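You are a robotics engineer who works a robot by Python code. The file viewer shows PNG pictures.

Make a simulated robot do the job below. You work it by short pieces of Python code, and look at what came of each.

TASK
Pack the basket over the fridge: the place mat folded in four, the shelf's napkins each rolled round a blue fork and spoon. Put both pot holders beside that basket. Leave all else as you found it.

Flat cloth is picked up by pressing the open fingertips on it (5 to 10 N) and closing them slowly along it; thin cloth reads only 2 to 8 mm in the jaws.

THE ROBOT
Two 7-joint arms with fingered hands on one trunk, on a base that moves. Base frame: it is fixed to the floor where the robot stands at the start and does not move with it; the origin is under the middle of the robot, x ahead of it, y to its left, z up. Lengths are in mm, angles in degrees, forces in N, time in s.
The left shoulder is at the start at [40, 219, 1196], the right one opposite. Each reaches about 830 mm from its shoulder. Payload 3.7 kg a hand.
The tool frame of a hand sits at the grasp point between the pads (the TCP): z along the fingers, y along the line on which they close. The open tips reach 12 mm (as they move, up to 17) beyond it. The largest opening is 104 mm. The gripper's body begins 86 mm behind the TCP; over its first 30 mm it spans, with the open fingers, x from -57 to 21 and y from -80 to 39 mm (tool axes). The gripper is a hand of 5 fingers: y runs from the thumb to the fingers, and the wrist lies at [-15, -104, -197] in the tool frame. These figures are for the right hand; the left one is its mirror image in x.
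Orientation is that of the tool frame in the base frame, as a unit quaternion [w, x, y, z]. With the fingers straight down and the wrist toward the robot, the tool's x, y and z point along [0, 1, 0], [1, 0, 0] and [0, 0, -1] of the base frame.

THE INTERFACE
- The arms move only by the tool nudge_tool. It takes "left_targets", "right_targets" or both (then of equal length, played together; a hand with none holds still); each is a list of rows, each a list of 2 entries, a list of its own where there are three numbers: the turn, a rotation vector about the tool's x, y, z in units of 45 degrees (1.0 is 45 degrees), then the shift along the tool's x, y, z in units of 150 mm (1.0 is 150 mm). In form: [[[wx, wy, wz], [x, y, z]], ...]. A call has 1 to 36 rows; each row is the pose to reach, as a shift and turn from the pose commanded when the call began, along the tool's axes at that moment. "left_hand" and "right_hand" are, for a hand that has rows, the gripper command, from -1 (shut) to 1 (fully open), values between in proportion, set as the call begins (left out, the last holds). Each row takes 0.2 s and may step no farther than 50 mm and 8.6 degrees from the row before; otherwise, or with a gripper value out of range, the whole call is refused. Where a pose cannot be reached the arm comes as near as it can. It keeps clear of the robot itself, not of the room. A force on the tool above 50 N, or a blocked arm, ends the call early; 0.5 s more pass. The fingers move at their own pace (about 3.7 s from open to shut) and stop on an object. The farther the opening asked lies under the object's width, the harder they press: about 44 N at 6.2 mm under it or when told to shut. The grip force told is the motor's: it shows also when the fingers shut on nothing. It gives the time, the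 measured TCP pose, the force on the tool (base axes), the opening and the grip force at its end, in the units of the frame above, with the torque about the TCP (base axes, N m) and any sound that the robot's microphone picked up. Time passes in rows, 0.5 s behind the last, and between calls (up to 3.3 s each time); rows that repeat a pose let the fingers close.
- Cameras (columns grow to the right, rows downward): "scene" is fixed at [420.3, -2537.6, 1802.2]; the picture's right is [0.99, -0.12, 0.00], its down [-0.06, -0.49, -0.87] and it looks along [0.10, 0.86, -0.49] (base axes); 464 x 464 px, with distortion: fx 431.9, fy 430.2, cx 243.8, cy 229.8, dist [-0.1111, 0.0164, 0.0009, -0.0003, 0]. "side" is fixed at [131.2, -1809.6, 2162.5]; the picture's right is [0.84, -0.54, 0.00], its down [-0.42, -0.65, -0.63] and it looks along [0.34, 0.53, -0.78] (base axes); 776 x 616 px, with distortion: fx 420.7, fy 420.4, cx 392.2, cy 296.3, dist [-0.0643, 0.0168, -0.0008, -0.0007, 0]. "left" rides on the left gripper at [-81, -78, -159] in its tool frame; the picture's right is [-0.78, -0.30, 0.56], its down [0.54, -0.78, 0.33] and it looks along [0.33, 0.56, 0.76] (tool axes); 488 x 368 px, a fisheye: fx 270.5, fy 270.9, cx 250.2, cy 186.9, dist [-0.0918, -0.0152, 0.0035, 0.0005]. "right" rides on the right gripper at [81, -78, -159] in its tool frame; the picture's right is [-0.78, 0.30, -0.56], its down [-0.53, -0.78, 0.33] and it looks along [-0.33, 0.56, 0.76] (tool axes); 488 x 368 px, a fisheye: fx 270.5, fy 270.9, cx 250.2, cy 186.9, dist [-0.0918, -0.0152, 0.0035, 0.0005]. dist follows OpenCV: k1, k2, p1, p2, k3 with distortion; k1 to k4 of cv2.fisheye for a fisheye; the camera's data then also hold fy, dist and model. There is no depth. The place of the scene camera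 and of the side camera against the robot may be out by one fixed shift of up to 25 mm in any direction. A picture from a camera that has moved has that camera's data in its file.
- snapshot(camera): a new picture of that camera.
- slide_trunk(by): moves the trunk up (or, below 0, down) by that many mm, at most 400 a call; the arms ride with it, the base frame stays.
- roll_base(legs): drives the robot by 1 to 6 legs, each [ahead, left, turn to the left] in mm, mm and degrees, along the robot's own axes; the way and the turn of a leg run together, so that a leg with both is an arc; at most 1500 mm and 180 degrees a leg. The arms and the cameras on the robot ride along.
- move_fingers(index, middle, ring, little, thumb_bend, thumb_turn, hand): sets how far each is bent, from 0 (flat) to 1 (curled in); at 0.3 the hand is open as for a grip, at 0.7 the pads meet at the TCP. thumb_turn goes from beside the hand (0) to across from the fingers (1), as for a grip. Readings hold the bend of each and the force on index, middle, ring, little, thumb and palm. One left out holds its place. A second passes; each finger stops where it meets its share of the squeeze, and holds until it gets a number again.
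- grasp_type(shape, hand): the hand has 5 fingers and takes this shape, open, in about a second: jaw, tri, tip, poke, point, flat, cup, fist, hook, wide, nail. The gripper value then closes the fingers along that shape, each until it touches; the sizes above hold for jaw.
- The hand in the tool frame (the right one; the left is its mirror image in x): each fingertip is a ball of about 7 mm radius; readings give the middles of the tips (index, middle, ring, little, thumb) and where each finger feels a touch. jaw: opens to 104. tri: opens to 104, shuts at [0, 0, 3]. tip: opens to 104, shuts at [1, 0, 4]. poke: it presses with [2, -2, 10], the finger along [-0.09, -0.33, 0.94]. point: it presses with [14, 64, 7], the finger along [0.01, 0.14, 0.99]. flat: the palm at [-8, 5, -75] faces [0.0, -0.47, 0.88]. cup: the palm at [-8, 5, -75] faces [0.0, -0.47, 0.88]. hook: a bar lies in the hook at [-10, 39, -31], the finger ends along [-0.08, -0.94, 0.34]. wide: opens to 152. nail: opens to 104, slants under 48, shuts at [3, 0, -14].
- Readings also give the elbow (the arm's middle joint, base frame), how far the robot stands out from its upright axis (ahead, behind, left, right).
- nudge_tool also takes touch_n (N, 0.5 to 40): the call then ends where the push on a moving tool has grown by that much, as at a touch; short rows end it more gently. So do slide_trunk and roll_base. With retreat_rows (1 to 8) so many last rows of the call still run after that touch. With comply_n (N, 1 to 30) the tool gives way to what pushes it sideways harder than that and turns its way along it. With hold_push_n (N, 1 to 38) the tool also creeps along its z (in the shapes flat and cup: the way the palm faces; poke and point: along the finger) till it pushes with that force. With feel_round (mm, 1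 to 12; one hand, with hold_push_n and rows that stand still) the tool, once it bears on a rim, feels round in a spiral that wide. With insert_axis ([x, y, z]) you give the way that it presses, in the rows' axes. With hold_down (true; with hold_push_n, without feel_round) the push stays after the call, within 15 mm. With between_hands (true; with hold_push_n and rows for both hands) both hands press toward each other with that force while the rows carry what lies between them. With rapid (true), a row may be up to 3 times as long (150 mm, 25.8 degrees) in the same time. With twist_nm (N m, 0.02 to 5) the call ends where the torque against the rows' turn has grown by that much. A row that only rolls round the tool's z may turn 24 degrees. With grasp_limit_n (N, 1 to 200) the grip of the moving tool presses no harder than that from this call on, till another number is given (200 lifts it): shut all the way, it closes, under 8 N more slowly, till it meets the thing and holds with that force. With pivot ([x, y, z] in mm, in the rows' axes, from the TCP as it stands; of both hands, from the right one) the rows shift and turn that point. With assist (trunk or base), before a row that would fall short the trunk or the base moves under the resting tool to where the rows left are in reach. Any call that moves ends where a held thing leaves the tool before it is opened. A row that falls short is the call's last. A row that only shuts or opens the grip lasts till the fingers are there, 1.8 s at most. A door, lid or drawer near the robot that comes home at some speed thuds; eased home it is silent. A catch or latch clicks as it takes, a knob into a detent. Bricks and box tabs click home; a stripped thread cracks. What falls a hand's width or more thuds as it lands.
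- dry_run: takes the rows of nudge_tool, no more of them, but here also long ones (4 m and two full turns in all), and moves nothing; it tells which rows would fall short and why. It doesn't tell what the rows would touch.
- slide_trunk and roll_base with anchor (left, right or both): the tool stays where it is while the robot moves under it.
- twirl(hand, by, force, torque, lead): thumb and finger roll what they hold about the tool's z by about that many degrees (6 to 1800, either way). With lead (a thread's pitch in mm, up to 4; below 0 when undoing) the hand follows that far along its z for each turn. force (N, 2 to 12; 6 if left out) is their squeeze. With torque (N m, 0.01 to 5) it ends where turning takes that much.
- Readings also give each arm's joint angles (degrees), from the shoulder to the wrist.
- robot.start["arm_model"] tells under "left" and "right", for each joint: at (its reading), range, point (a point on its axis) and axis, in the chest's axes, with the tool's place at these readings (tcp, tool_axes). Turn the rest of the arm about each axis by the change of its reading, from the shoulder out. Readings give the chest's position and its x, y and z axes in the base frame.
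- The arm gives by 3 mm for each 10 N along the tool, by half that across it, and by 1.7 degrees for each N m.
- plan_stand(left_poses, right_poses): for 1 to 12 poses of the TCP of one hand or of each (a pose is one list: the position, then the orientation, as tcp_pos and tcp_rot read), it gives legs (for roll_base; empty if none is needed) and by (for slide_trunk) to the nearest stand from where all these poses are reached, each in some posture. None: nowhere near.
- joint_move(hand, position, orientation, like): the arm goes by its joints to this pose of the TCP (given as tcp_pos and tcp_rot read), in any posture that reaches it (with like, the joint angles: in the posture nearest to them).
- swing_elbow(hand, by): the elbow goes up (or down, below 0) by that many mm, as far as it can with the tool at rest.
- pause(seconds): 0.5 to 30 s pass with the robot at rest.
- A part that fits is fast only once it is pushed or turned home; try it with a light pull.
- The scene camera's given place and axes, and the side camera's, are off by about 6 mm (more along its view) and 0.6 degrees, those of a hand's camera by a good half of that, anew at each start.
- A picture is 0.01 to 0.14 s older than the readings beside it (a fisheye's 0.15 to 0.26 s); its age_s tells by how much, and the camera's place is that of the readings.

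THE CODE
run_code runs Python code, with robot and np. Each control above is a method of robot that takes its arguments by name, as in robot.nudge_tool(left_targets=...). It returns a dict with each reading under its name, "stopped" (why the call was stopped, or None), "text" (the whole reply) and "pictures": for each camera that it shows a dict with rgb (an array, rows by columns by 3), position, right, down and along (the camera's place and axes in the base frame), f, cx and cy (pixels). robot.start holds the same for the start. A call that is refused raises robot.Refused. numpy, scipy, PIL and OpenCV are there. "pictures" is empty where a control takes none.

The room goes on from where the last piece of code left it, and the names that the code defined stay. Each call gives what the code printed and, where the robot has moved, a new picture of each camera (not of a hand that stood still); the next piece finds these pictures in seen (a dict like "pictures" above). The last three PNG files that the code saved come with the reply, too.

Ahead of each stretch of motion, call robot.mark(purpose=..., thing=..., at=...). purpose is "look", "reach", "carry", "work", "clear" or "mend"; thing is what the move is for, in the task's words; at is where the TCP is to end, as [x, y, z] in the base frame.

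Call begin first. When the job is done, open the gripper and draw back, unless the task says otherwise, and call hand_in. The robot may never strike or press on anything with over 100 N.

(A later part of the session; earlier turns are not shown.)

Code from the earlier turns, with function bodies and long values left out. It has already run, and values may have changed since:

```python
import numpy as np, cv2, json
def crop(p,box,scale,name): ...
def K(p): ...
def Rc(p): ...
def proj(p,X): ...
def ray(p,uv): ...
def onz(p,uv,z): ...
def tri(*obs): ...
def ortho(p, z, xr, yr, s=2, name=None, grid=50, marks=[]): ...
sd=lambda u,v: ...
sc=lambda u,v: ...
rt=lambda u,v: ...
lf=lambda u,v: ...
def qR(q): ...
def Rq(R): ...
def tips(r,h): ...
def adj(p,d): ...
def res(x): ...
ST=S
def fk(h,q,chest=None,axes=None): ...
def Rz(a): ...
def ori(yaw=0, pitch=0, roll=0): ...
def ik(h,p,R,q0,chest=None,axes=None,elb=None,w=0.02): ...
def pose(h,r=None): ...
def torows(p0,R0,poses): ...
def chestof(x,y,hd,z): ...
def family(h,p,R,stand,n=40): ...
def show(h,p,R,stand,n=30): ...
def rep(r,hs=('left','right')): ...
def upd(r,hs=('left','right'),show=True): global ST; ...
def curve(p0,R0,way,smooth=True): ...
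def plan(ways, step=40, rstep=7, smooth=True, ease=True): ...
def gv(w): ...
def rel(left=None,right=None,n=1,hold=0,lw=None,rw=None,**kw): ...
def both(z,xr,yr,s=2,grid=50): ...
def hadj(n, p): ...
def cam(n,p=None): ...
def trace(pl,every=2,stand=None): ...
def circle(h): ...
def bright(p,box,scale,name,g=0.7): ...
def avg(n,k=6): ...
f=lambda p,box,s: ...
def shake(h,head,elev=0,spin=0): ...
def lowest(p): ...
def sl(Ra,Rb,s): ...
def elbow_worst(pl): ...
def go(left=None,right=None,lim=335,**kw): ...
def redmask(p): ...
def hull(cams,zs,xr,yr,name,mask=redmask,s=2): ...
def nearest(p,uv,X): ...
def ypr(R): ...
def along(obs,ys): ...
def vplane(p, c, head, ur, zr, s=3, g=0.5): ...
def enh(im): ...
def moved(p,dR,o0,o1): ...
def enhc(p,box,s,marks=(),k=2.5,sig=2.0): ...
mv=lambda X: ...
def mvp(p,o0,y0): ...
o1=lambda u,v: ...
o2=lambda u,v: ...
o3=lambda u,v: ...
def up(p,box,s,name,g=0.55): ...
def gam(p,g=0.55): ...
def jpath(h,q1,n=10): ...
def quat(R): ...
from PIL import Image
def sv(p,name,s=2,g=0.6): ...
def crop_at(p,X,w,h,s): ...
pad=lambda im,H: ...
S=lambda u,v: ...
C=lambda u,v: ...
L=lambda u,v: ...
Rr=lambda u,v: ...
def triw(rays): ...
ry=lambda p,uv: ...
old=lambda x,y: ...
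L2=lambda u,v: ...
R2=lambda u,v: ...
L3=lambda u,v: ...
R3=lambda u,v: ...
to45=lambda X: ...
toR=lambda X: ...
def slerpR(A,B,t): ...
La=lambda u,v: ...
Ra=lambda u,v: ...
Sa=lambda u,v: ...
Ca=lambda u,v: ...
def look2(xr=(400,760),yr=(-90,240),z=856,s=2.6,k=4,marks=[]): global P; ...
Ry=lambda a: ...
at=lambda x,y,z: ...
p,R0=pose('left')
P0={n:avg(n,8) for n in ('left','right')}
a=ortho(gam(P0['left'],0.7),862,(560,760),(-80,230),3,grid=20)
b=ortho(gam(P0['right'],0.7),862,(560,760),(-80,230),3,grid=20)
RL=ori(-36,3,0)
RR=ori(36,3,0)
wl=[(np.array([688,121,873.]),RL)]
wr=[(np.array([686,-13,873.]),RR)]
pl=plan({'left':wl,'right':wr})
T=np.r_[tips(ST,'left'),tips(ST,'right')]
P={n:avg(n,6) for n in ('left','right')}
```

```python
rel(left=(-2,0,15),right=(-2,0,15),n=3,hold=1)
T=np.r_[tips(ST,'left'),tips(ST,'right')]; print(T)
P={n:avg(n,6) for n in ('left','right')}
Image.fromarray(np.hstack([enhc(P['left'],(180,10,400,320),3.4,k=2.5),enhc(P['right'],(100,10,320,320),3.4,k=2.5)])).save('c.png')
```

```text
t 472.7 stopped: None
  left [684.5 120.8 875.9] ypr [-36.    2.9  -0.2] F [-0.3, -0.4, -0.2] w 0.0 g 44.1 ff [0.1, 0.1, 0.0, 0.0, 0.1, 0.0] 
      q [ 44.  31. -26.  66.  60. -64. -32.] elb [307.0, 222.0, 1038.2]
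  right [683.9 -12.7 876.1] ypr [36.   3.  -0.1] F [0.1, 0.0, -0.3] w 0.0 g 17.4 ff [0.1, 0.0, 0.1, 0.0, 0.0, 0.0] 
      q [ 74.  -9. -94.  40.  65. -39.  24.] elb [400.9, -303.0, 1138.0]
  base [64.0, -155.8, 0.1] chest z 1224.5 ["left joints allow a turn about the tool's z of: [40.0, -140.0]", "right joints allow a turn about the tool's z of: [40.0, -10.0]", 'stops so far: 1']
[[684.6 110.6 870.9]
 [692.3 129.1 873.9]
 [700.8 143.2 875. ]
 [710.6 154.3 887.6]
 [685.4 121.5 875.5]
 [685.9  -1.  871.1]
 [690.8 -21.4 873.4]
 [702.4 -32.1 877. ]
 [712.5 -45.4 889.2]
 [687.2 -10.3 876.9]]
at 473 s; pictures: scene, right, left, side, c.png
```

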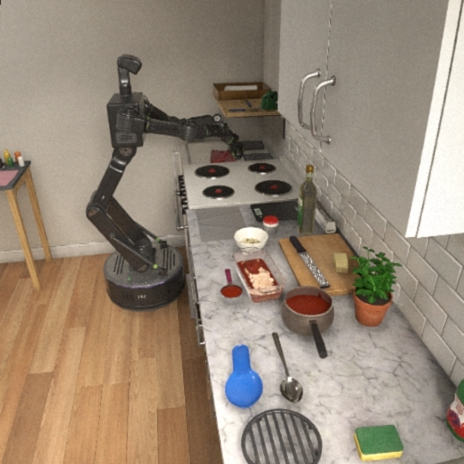

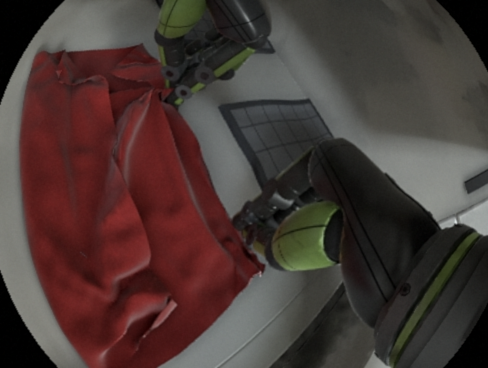

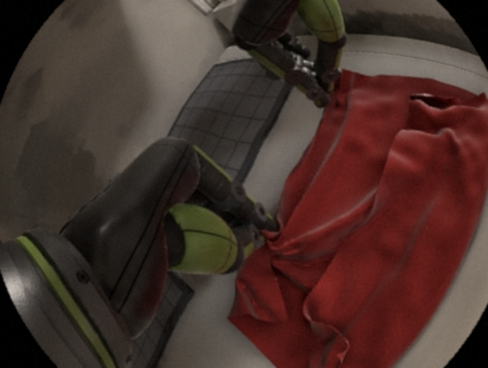

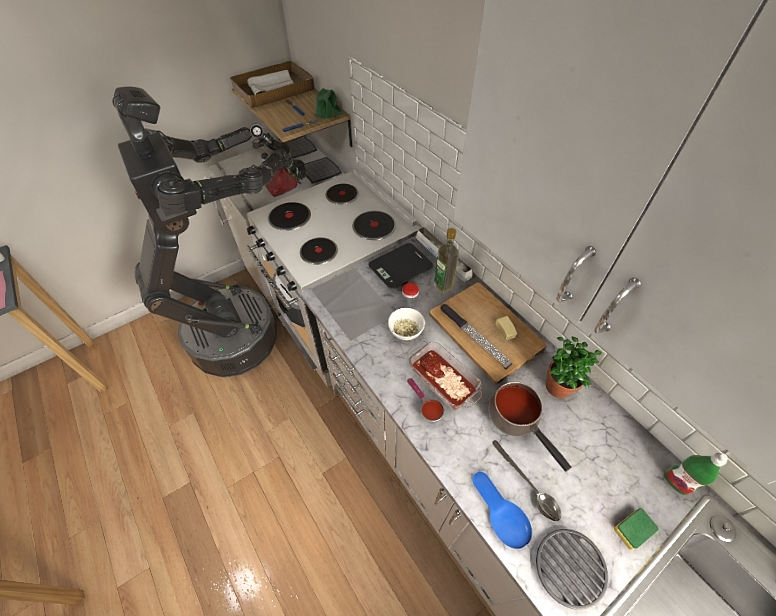

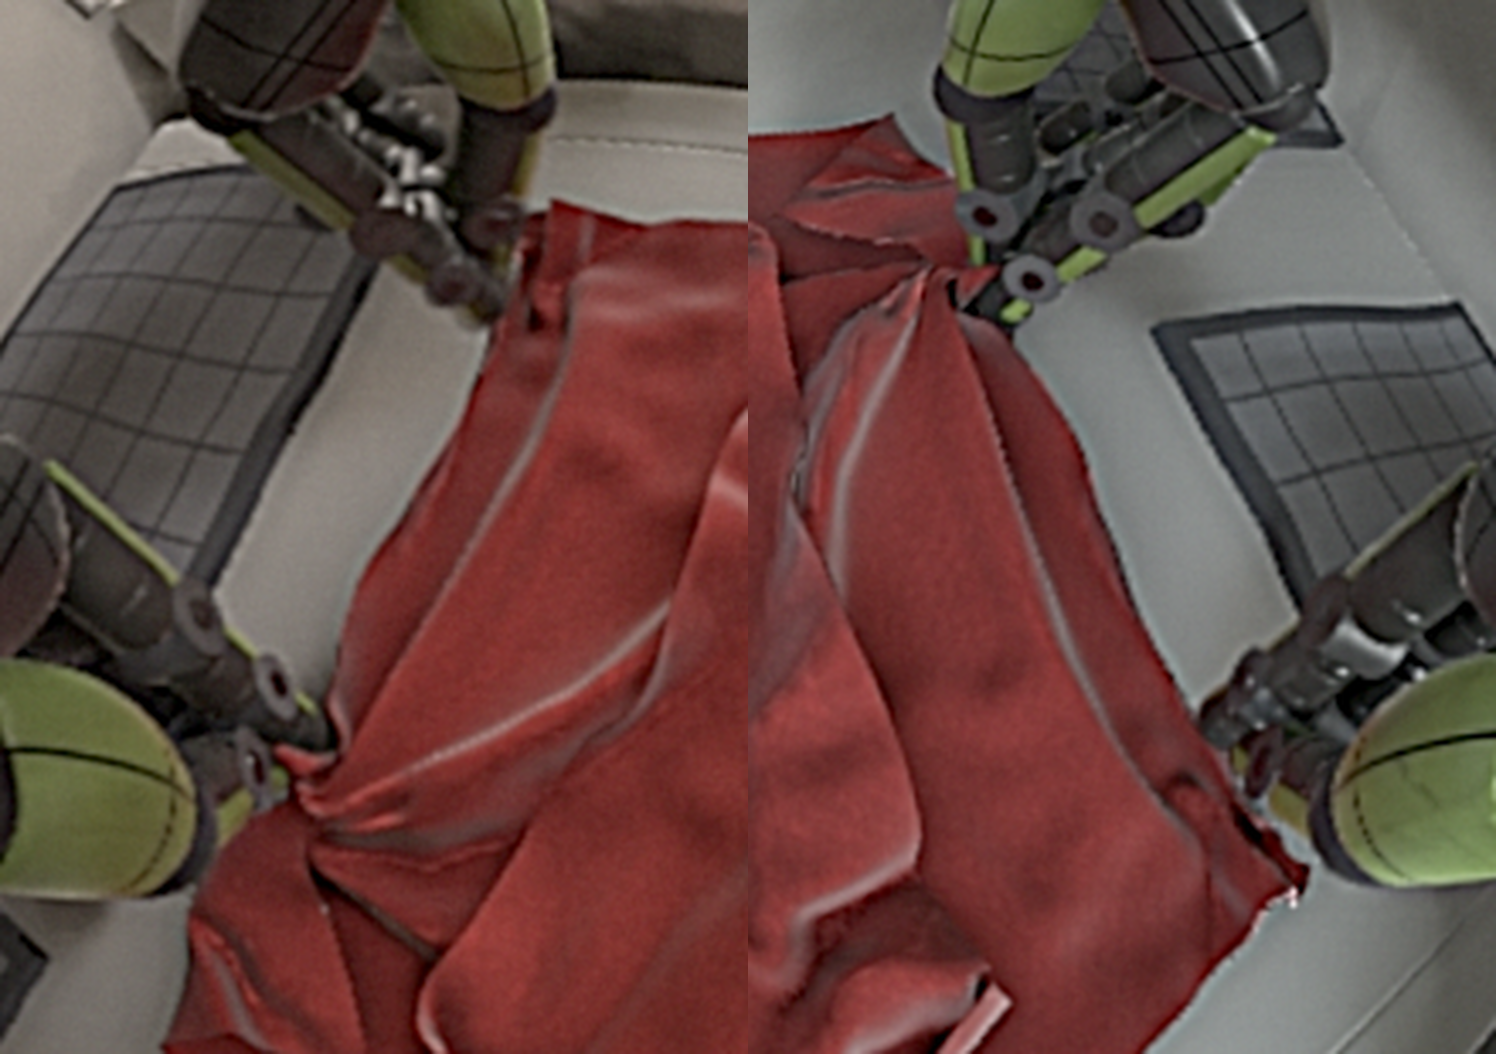

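```python
RR=Ry(-7)@ori(70,2,0); print(ypr(RR))
wr=[(np.array([680,-16,888.]),ori(45,3,-2)),(np.array([665,-21,884.]),RR),(np.array([665,-21,862.]),RR)]
pl=go(right=wr,dry=True); trace(pl,2)
look2((560,760),(-80,230),860,3,6)
```

```text
[70.  4. -7.]
7 rows: every row is in reach
r [683. -14. 882.] [ 74.  -9. -93.  40.  68. -39.  18.] 0.0 E [ 404. -303. 1139.] W [ 601.  -96. 1073.]
r [676. -18. 888.] [ 74.  -6. -90.  42.  76. -39.  -2.] 0.0 E [ 406. -318. 1137.] W [ 607. -112. 1079.]
r [666. -21. 886.] [ 72.  -4. -86.  43.  84. -40. -24.] 0.0 E [ 405. -328. 1129.] W [ 612. -126. 1075.]
r [665. -21. 862.] [ 69.  -7. -82.  36.  88. -40. -39.] 0.0 E [ 398. -315. 1114.] W [ 618. -131. 1051.]
at 473 s; pictures: scene, side, o.png
```

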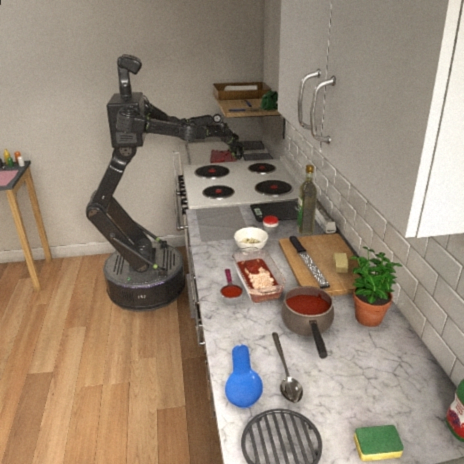

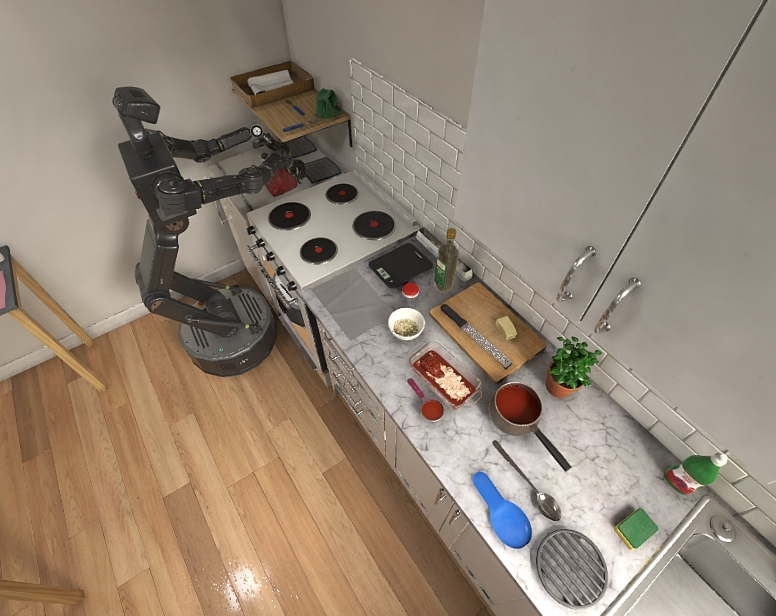

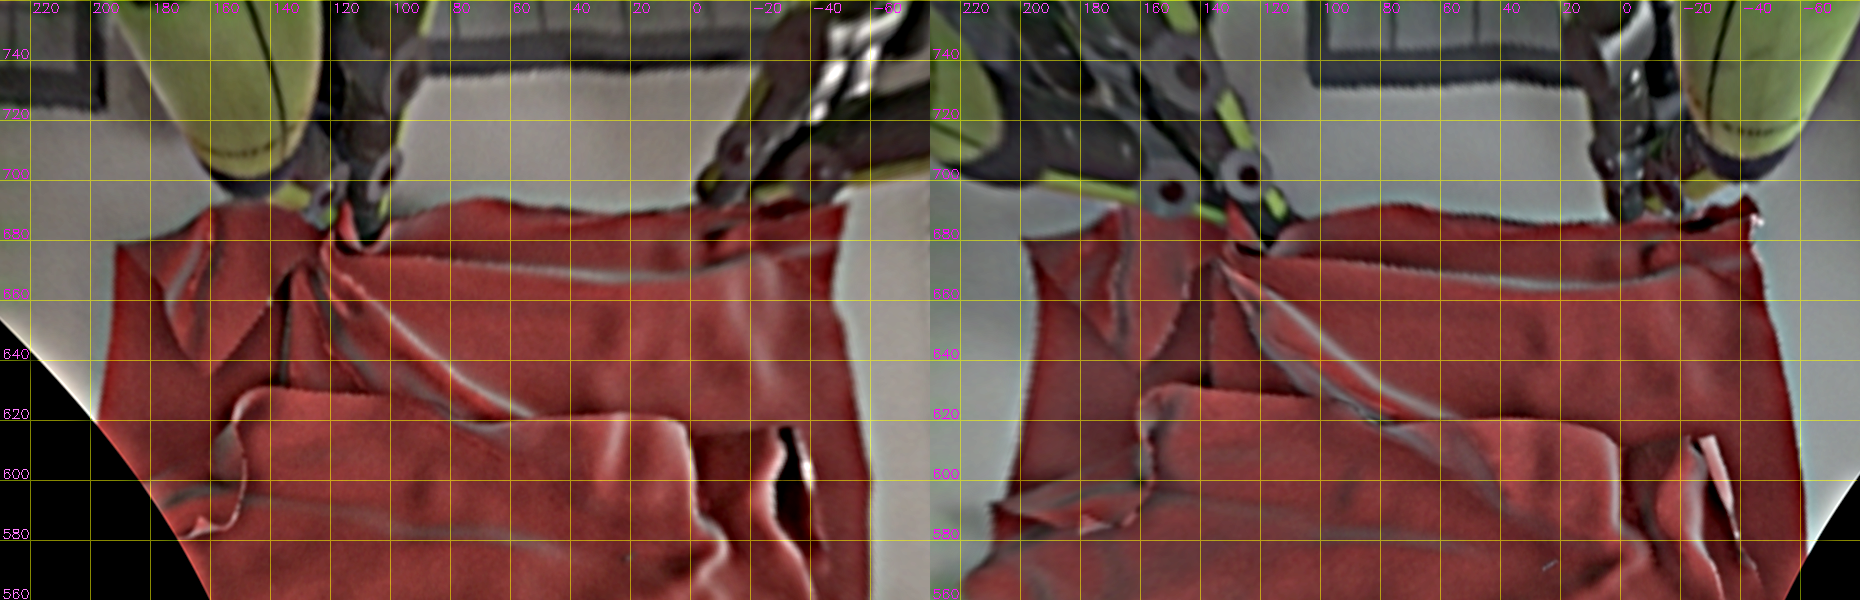

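```python
r=robot.snapshot(camera='left'); print({k:v for k,v in r.items() if k not in('pictures',)})
P={n:avg(n,10) for n in ('left','right','side')}
Image.fromarray(np.hstack([enhc(P['left'],(280,40,390,150),7,k=2.5),enhc(P['right'],(195,185,305,295),7,k=2.5)])).save('c.png')
Lq=lambda u,v:ry(P['left'],(180+u/3.4-.5,10+v/3.4-.5)); Rq=lambda u,v:ry(P['right'],(100+(u-748)/3.4-.5,10+v/3.4-.5))
print(triw([Lq(553,203),Rq(1297,897)]),triw([Lq(530,318),Rq(1172,785)]),triw([Lq(640,225),Rq(1245,935)]))
```

```text
{'stopped': None, 'text': 'taken', 'taken': ''}
(array([685. , -44.3, 866.9]), [1.7, 1.7]) (array([678.6,  -8.5, 858.9]), [4.6, 4.6]) (array([663.3, -43.8, 865.5]), [3.1, 3.1])
at 473 s; pictures: c.png
```

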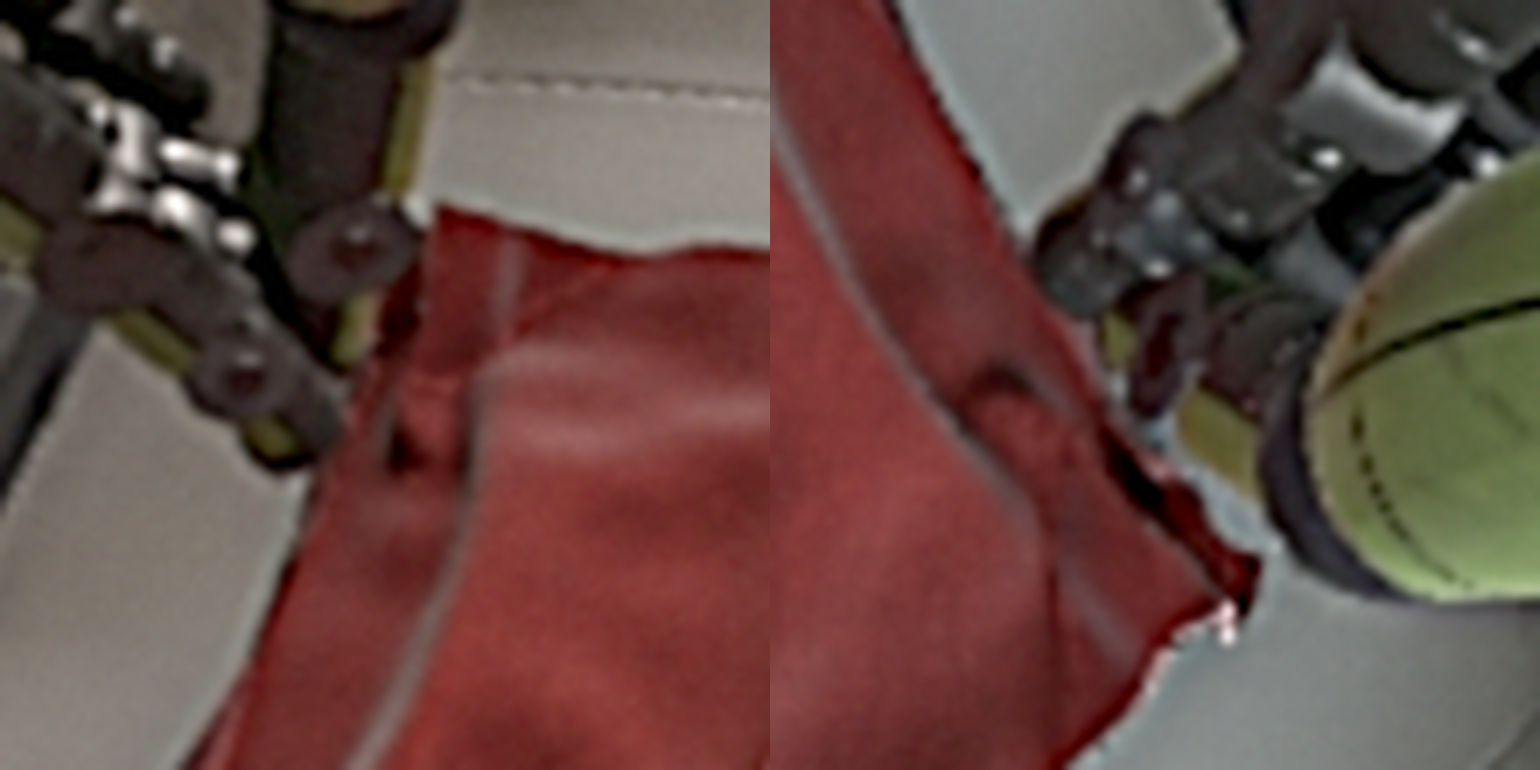

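```python
RR=Ry(-7)@ori(76,2,0)
robot.mark(purpose='mend',thing='red napkin',at=[668,-14,862])
go(right=[(np.array([683,-14,887.]),ori(46,3,-2)),(np.array([670,-14,886.]),RR),(np.array([668,-14,874.]),RR)],rw=32,hold=1)
rel(right=(0,0,-14),n=2,touch_n=3)
T=tips(ST,'right'); print(T)
P={n:avg(n,6) for n in ('left','right')}
Image.fromarray(np.hstack([enhc(P['left'],(240,10,400,170),5,k=2.5),enhc(P['right'],(170,160,330,320),5,k=2.5)])).save('c.png')
```

```text
t 475.1 stopped: None
  right [667.7 -14.3 873. ] ypr [76.6  3.8 -6.8] F [-0.2, -0.5, 0.1] w 31.8 g 0.0 ff [0.0, 0.0, 0.1, 0.0, 0.0, 0.1] 
      q [ 70. -11. -76.  29.  92. -46. -52.] elb [393.9, -295.0, 1122.0]
  base [64.0, -155.8, 0.1] chest z 1224.5 ["right joints allow a turn about the tool's z of: [0.0, 0.0]", 'stops so far: 1']
t 476.4 stopped: stopped in row 2 (right hand): the force on the tool changed by as much as was asked; the commanded pose now lies on the row's line, as far along as the tool got
  right [668.2 -13.7 864. ] ypr [76.5  3.8 -6.8] F [0.4, -0.2, 0.0] w 31.9 g 0.0 ff [0.1, 0.1, 0.0, 0.1, 0.3, 0.0] 
      q [ 69. -12. -75.  25.  92. -46. -55.] elb [390.9, -286.9, 1119.8]
  base [64.0, -155.8, 0.1] chest z 1224.4 ["right joints allow a turn about the tool's z of: [0.0, 0.0]", 'stops so far: 1', "stopped in row 2 (right hand): the force on the tool changed by as much as was asked; the commanded pose now lies on the row's line, as far along as the tool got"]
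[[668.4  10.2 860.4]
 [684.3   5.6 862.9]
 [698.8   1.9 868.7]
 [714.3   1.  882.5]
 [663.2 -36.5 859. ]]
at 476 s; pictures: scene, right, side, c.png
```

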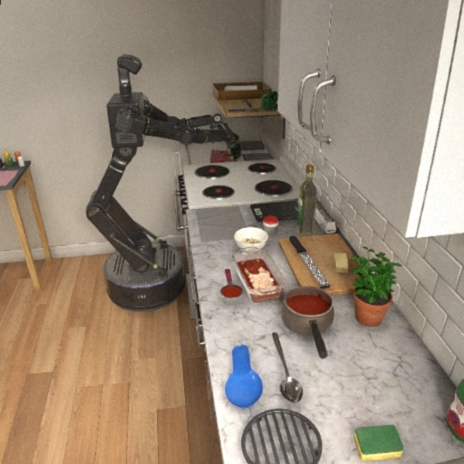

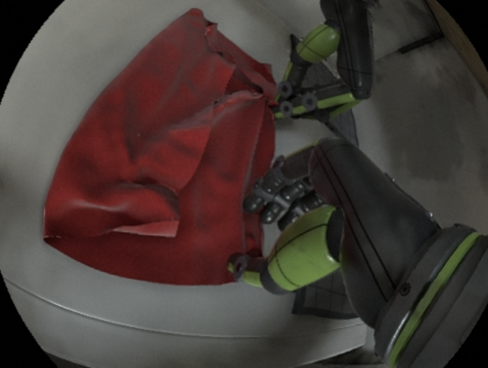

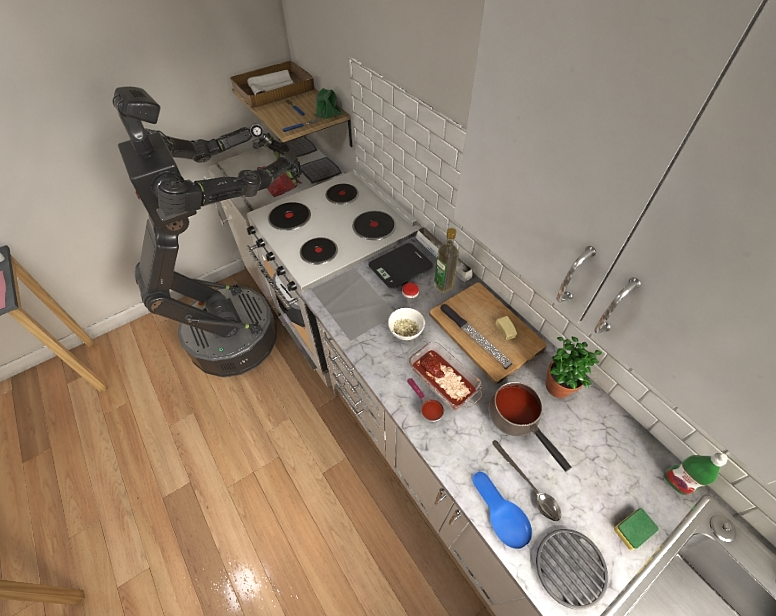

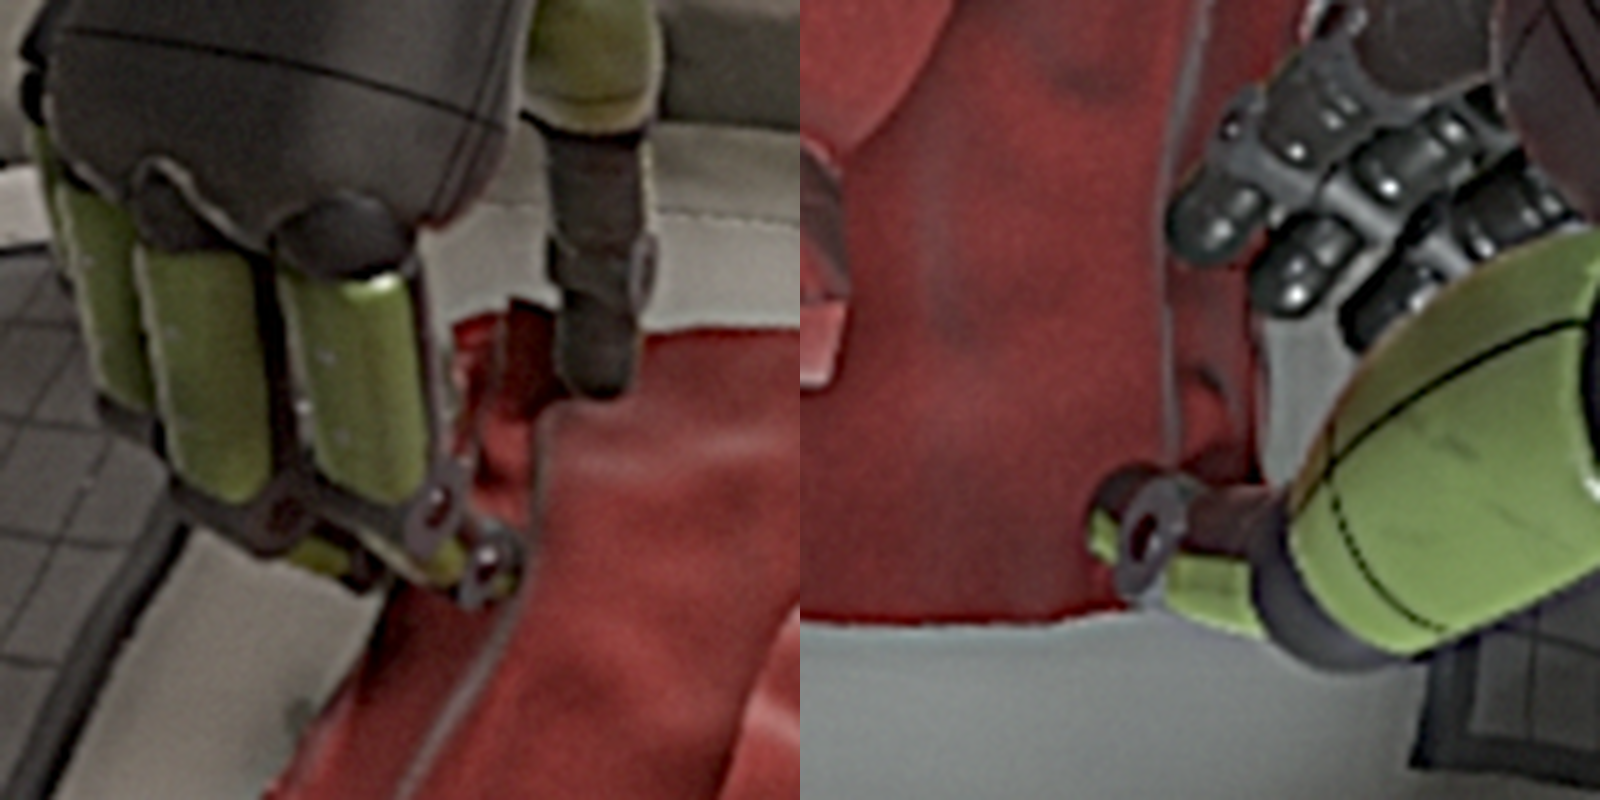

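```python
rel(right=(0,0,0),hold=1,hold_push_n=7)
rel(right=(-3,8,0),n=6,hold=2,hold_push_n=7,rw=0)
T=tips(ST,'right'); print(T)
P={n:avg(n,6) for n in ('left','right')}
Image.fromarray(np.hstack([enhc(P['left'],(240,10,400,170),5,k=2.5),enhc(P['right'],(170,160,330,320),5,k=2.5)])).save('c.png')
```

```text
t 476.9 stopped: None
  right [668.3 -13.7 863.6] ypr [76.5  3.8 -6.8] F [-0.8, -1.2, 7.2] w 32.3 g 0.1 ff [0.0, 0.0, 0.0, 0.0, 5.8, 0.0] 
      q [ 69. -14. -75.  23.  93. -46. -57.] elb [388.9, -282.1, 1120.8]
  base [64.0, -155.8, 0.1] chest z 1224.7 ["right joints allow a turn about the tool's z of: [0.0, 0.0]", 'stops so far: 1']
t 479.1 stopped: None
  right [666.2  -5.9 861.6] ypr [76.6  3.7 -6.8] F [0.3, -0.5, 4.5] w 0.0 g 44.0 ff [0.0, 0.0, 0.1, 0.0, 0.0, 0.0] 
      q [ 69. -15. -74.  20.  93. -46. -58.] elb [386.3, -272.0, 1122.0]
  base [64.0, -155.8, 0.1] chest z 1224.5 ["right joints allow a turn about the tool's z of: [0.0, 0.0]", 'stops so far: 1']
[[659.9  -3.4 857.4]
 [676.6 -12.1 859.9]
 [692.9 -11.9 865.3]
 [705.4 -14.4 879.7]
 [668.5  -8.1 859.8]]
at 479 s; pictures: scene, right, side, c.png
```

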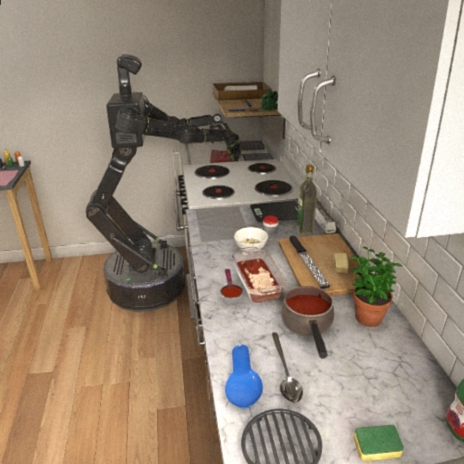

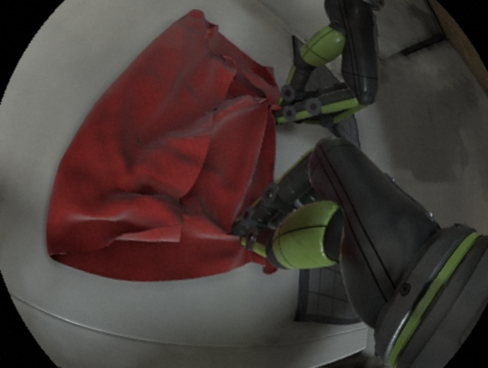

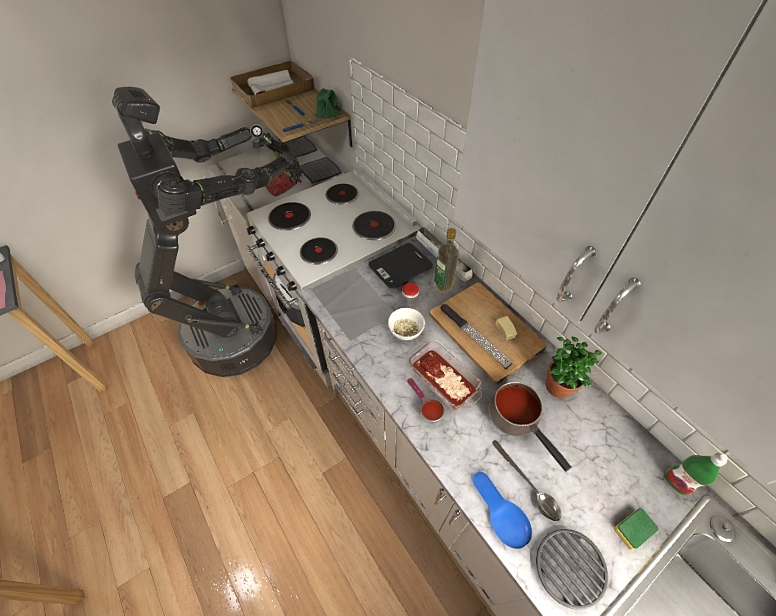

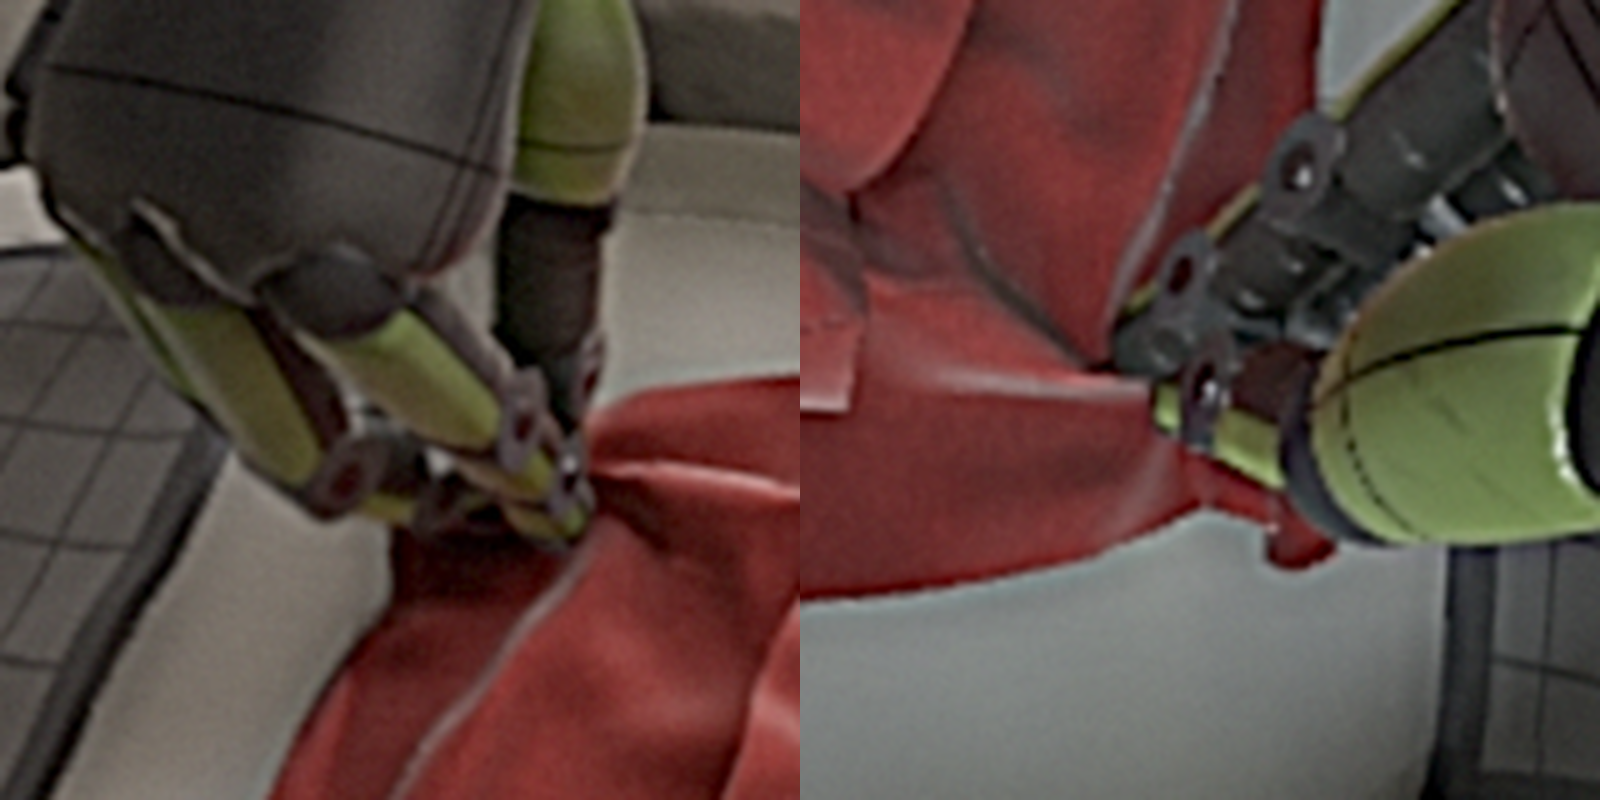

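```python
pL,RL=pose('left'); pR,RR=pose('right')
wl=[(np.array([x,121.,z]),Ry(-a)@RL) for x,z,a in [(678,892,4),(655,925,14),(620,948,24),(585,958,30),(560,976,33)]]
wr=[(np.array([x,-6.,z]),Ry(-a)@Rz(-b)@RR) for x,z,a,b in [(661,885,3,2),(638,918,10,8),(606,941,18,14),(573,951,24,18),(549,969,27,20)]]
pl=go(left=wl,right=wr,step=14,dry=True); trace(pl,3); print(elbow_worst(pl))
print([int(np.linalg.norm(a+A@[-81,-78,-159]-b-B@[81,-78,-159])) for (a,A),(b,B) in zip(pl['left'],pl['right'])])
```

```text
14 rows: every row is in reach
l [683. 121. 880.] [ 43.  32. -25.  66.  60. -64. -32.] 0.0 E [ 306.  224. 1036.] W [ 596.  201. 1070.]
l [667. 121. 911.] [ 35.  37. -21.  82.  59. -60. -28.] 0.0 E [ 270.  248. 1024.] W [ 553.  201. 1086.]
l [638. 121. 939.] [ 24.  41. -16.  97.  57. -53. -25.] 0.0 E [ 222.  271. 1012.] W [ 496.  201. 1092.]
l [600. 121. 953.] [ 11.  44.  -9. 109.  54. -45. -23.] 0.0 E [ 169.  286. 1004.] W [ 438.  201. 1086.]
l [565. 121. 971.] [  1.  46.  -1. 119.  52. -41. -22.] 0.0 E [ 127.  294. 1005.] W [ 392.  201. 1089.]
l [560. 121. 976.] [ -1.  46.  -0. 120.  52. -41. -22.] 0.0 E [ 122.  295. 1005.] W [ 386.  201. 1092.]
r [665.  -6. 868.] [ 69. -13. -76.  25.  91. -45. -53.] 0.0 E [ 390. -281. 1121.] W [ 626. -117. 1058.]
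r [650.  -6. 905.] [ 71.  -1. -84.  55.  71. -39. -19.] 0.0 E [ 405. -346. 1125.] W [ 581. -114. 1088.]
r [622.  -6. 932.] [ 69.   4. -84.  75.  43. -44.   9.] 0.0 E [ 403. -378. 1115.] W [ 521. -109. 1102.]
r [588.  -6. 946.] [ 64.   7. -82.  90.  21. -54.  25.] 0.0 E [ 392. -389. 1090.] W [ 458. -104. 1100.]
r [554.  -6. 964.] [ 61.   7. -83. 100.   9. -64.  31.] 0.0 E [ 384. -391. 1074.] W [ 406.  -99. 1104.]
r [549.  -6. 969.] [ 61.   7. -83. 101.   8. -66.  32.] 0.0 E [ 383. -390. 1074.] W [ 399.  -99. 1106.]
301.225561391988
[175, 172, 168, 164, 160, 155, 151, 147, 143, 139, 136, 134, 132, 131]
at 479 s; pictures: scene, side
```

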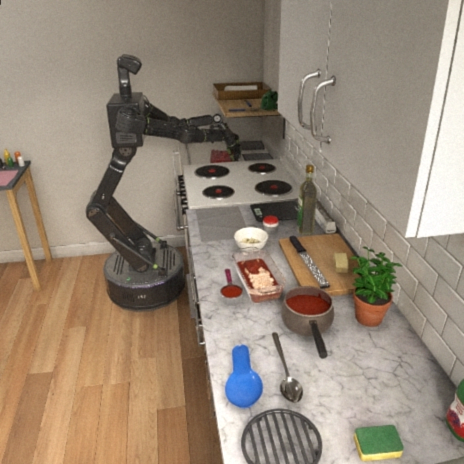

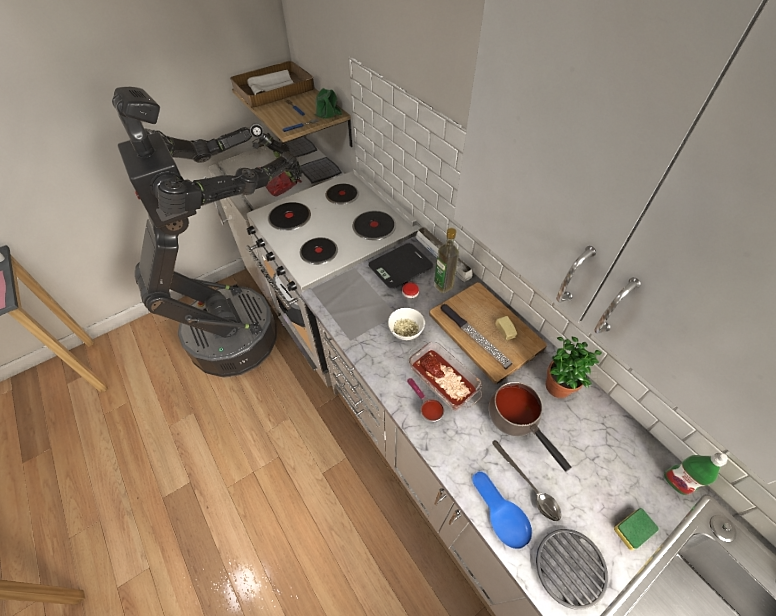

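```python
robot.mark(purpose='work',thing='red napkin',at=[560,121,976])
go(left=wl,right=wr,step=12,hold=1)
P={n:avg(n,6) for n in ('left','right','side','scene')}
sv(P['left'],'l.png'); sv(P['right'],'r.png')
bs2=crop_at(P['side'],(560,60,900),35,35,0); bc2=crop_at(P['scene'],(560,60,900),28,28,0)
c=enhc(P['side'],bs2,10); d=enhc(P['scene'],bc2,12); H2=max(c.shape[0],d.shape[0])
Image.fromarray(np.hstack([pad(c,H2),pad(d,H2)])).save('s.png')
```

```text
t 483.6 stopped: None
  left [559.8 120.8 976. ] ypr [-41.8  28.8  21. ] F [-0.2, -0.3, -0.2] w 0.0 g 43.9 ff [0.0, 0.0, 0.0, 0.0, 0.0, 0.0] 
      q [ -1.  48.  -1. 121.  51. -40. -20.] elb [119.8, 298.1, 1010.1]
  right [548.2  -5.8 967.2] ypr [ 60.9  17.7 -30.4] F [0.0, 0.1, 0.0] w 0.0 g 20.3 ff [0.0, 0.1, 0.0, 0.1, 0.0, 0.0] 
      q [ 69.   7. -91. 101.  10. -65.  42.] elb [399.9, -392.9, 1111.1]
  base [64.0, -155.8, 0.1] chest z 1224.3 ["left joints allow a turn about the tool's z of: [250.0, -70.0]", "right joints allow a turn about the tool's z of: [80.0, -130.0]", 'stops so far: 1']
at 484 s; pictures: scene, right, left, side, l.png, r.png, s.png
```

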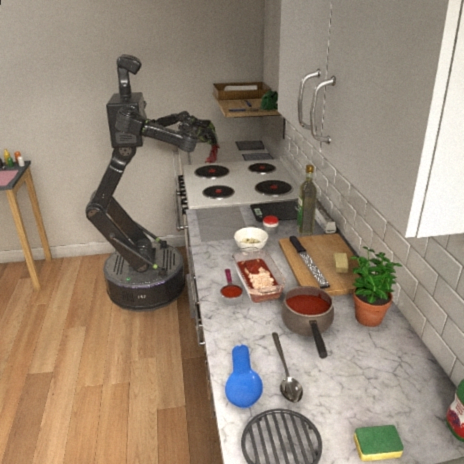

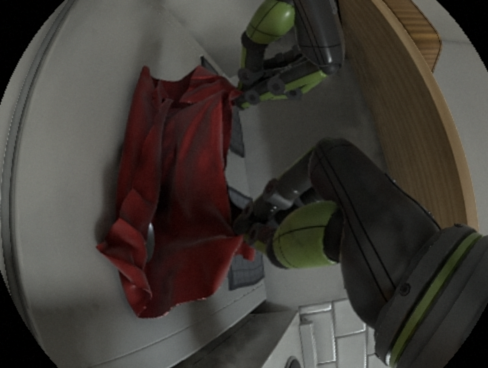

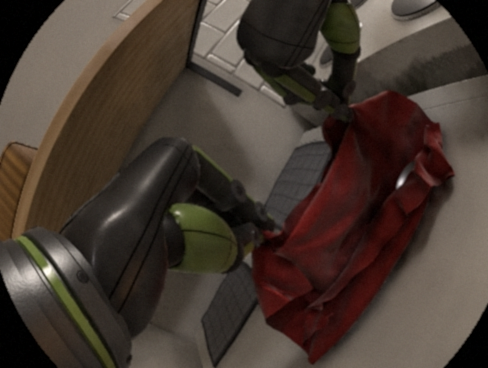

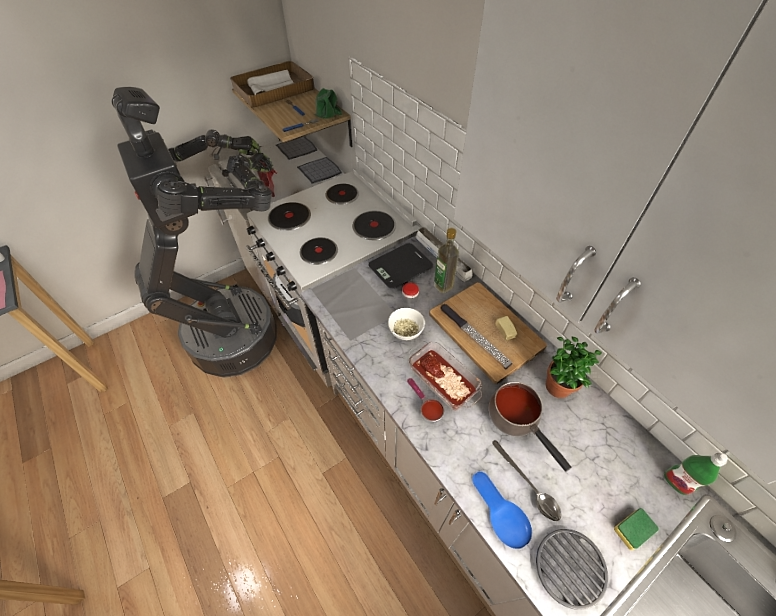

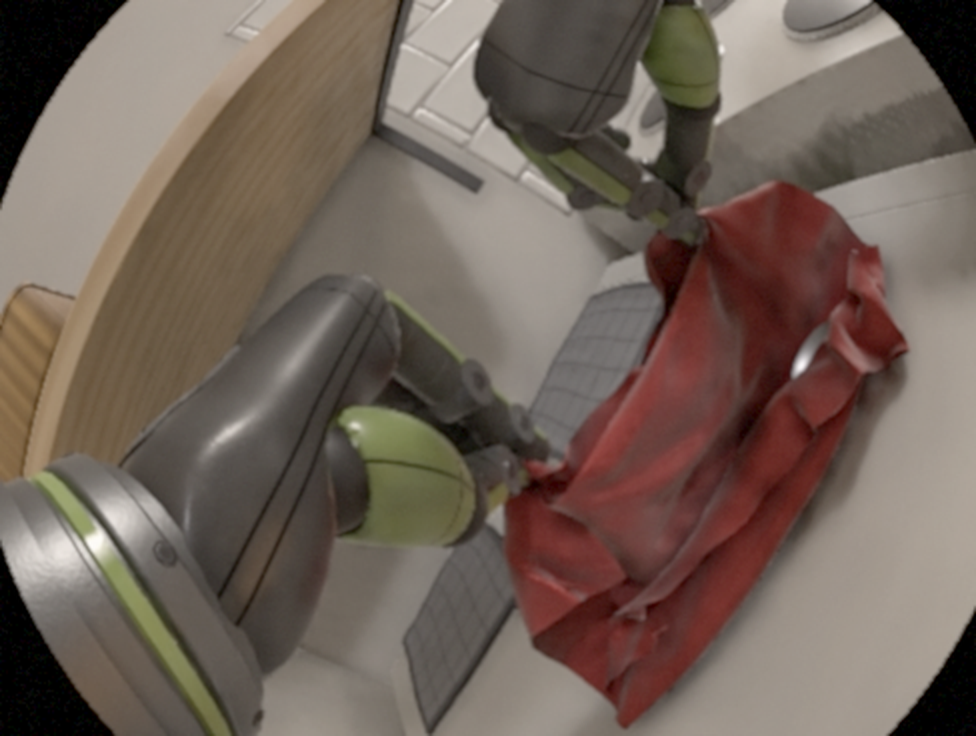

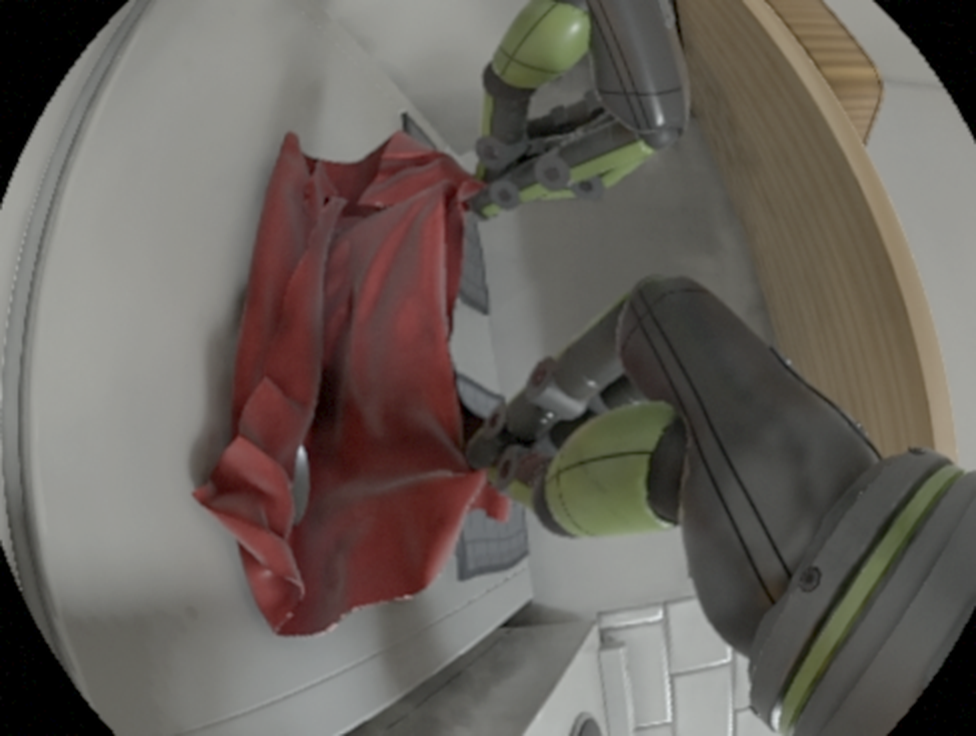

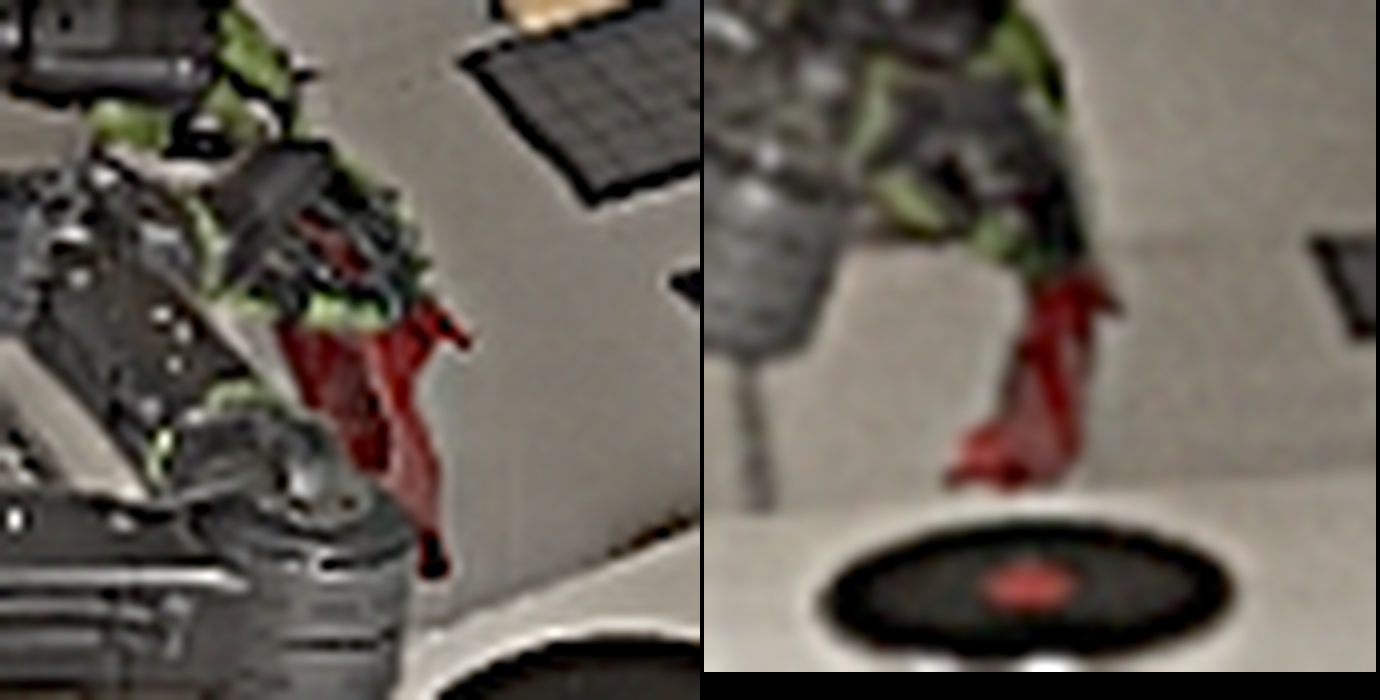

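```python
look2((440,620),(-90,230),872,3,8)
print(P['left']['position'],P['right']['position'])
Image.fromarray(np.hstack([enhc(P['left'],(240,80,470,368),3.8,k=2.5),enhc(P['right'],(80,50,270,338),3.8,k=2.5)])).save('c.png')
```

```text
[ 377.4  105.9 1042.2] [ 366.4  -23.5 1034. ]
at 484 s; pictures: o.png, c.png
```

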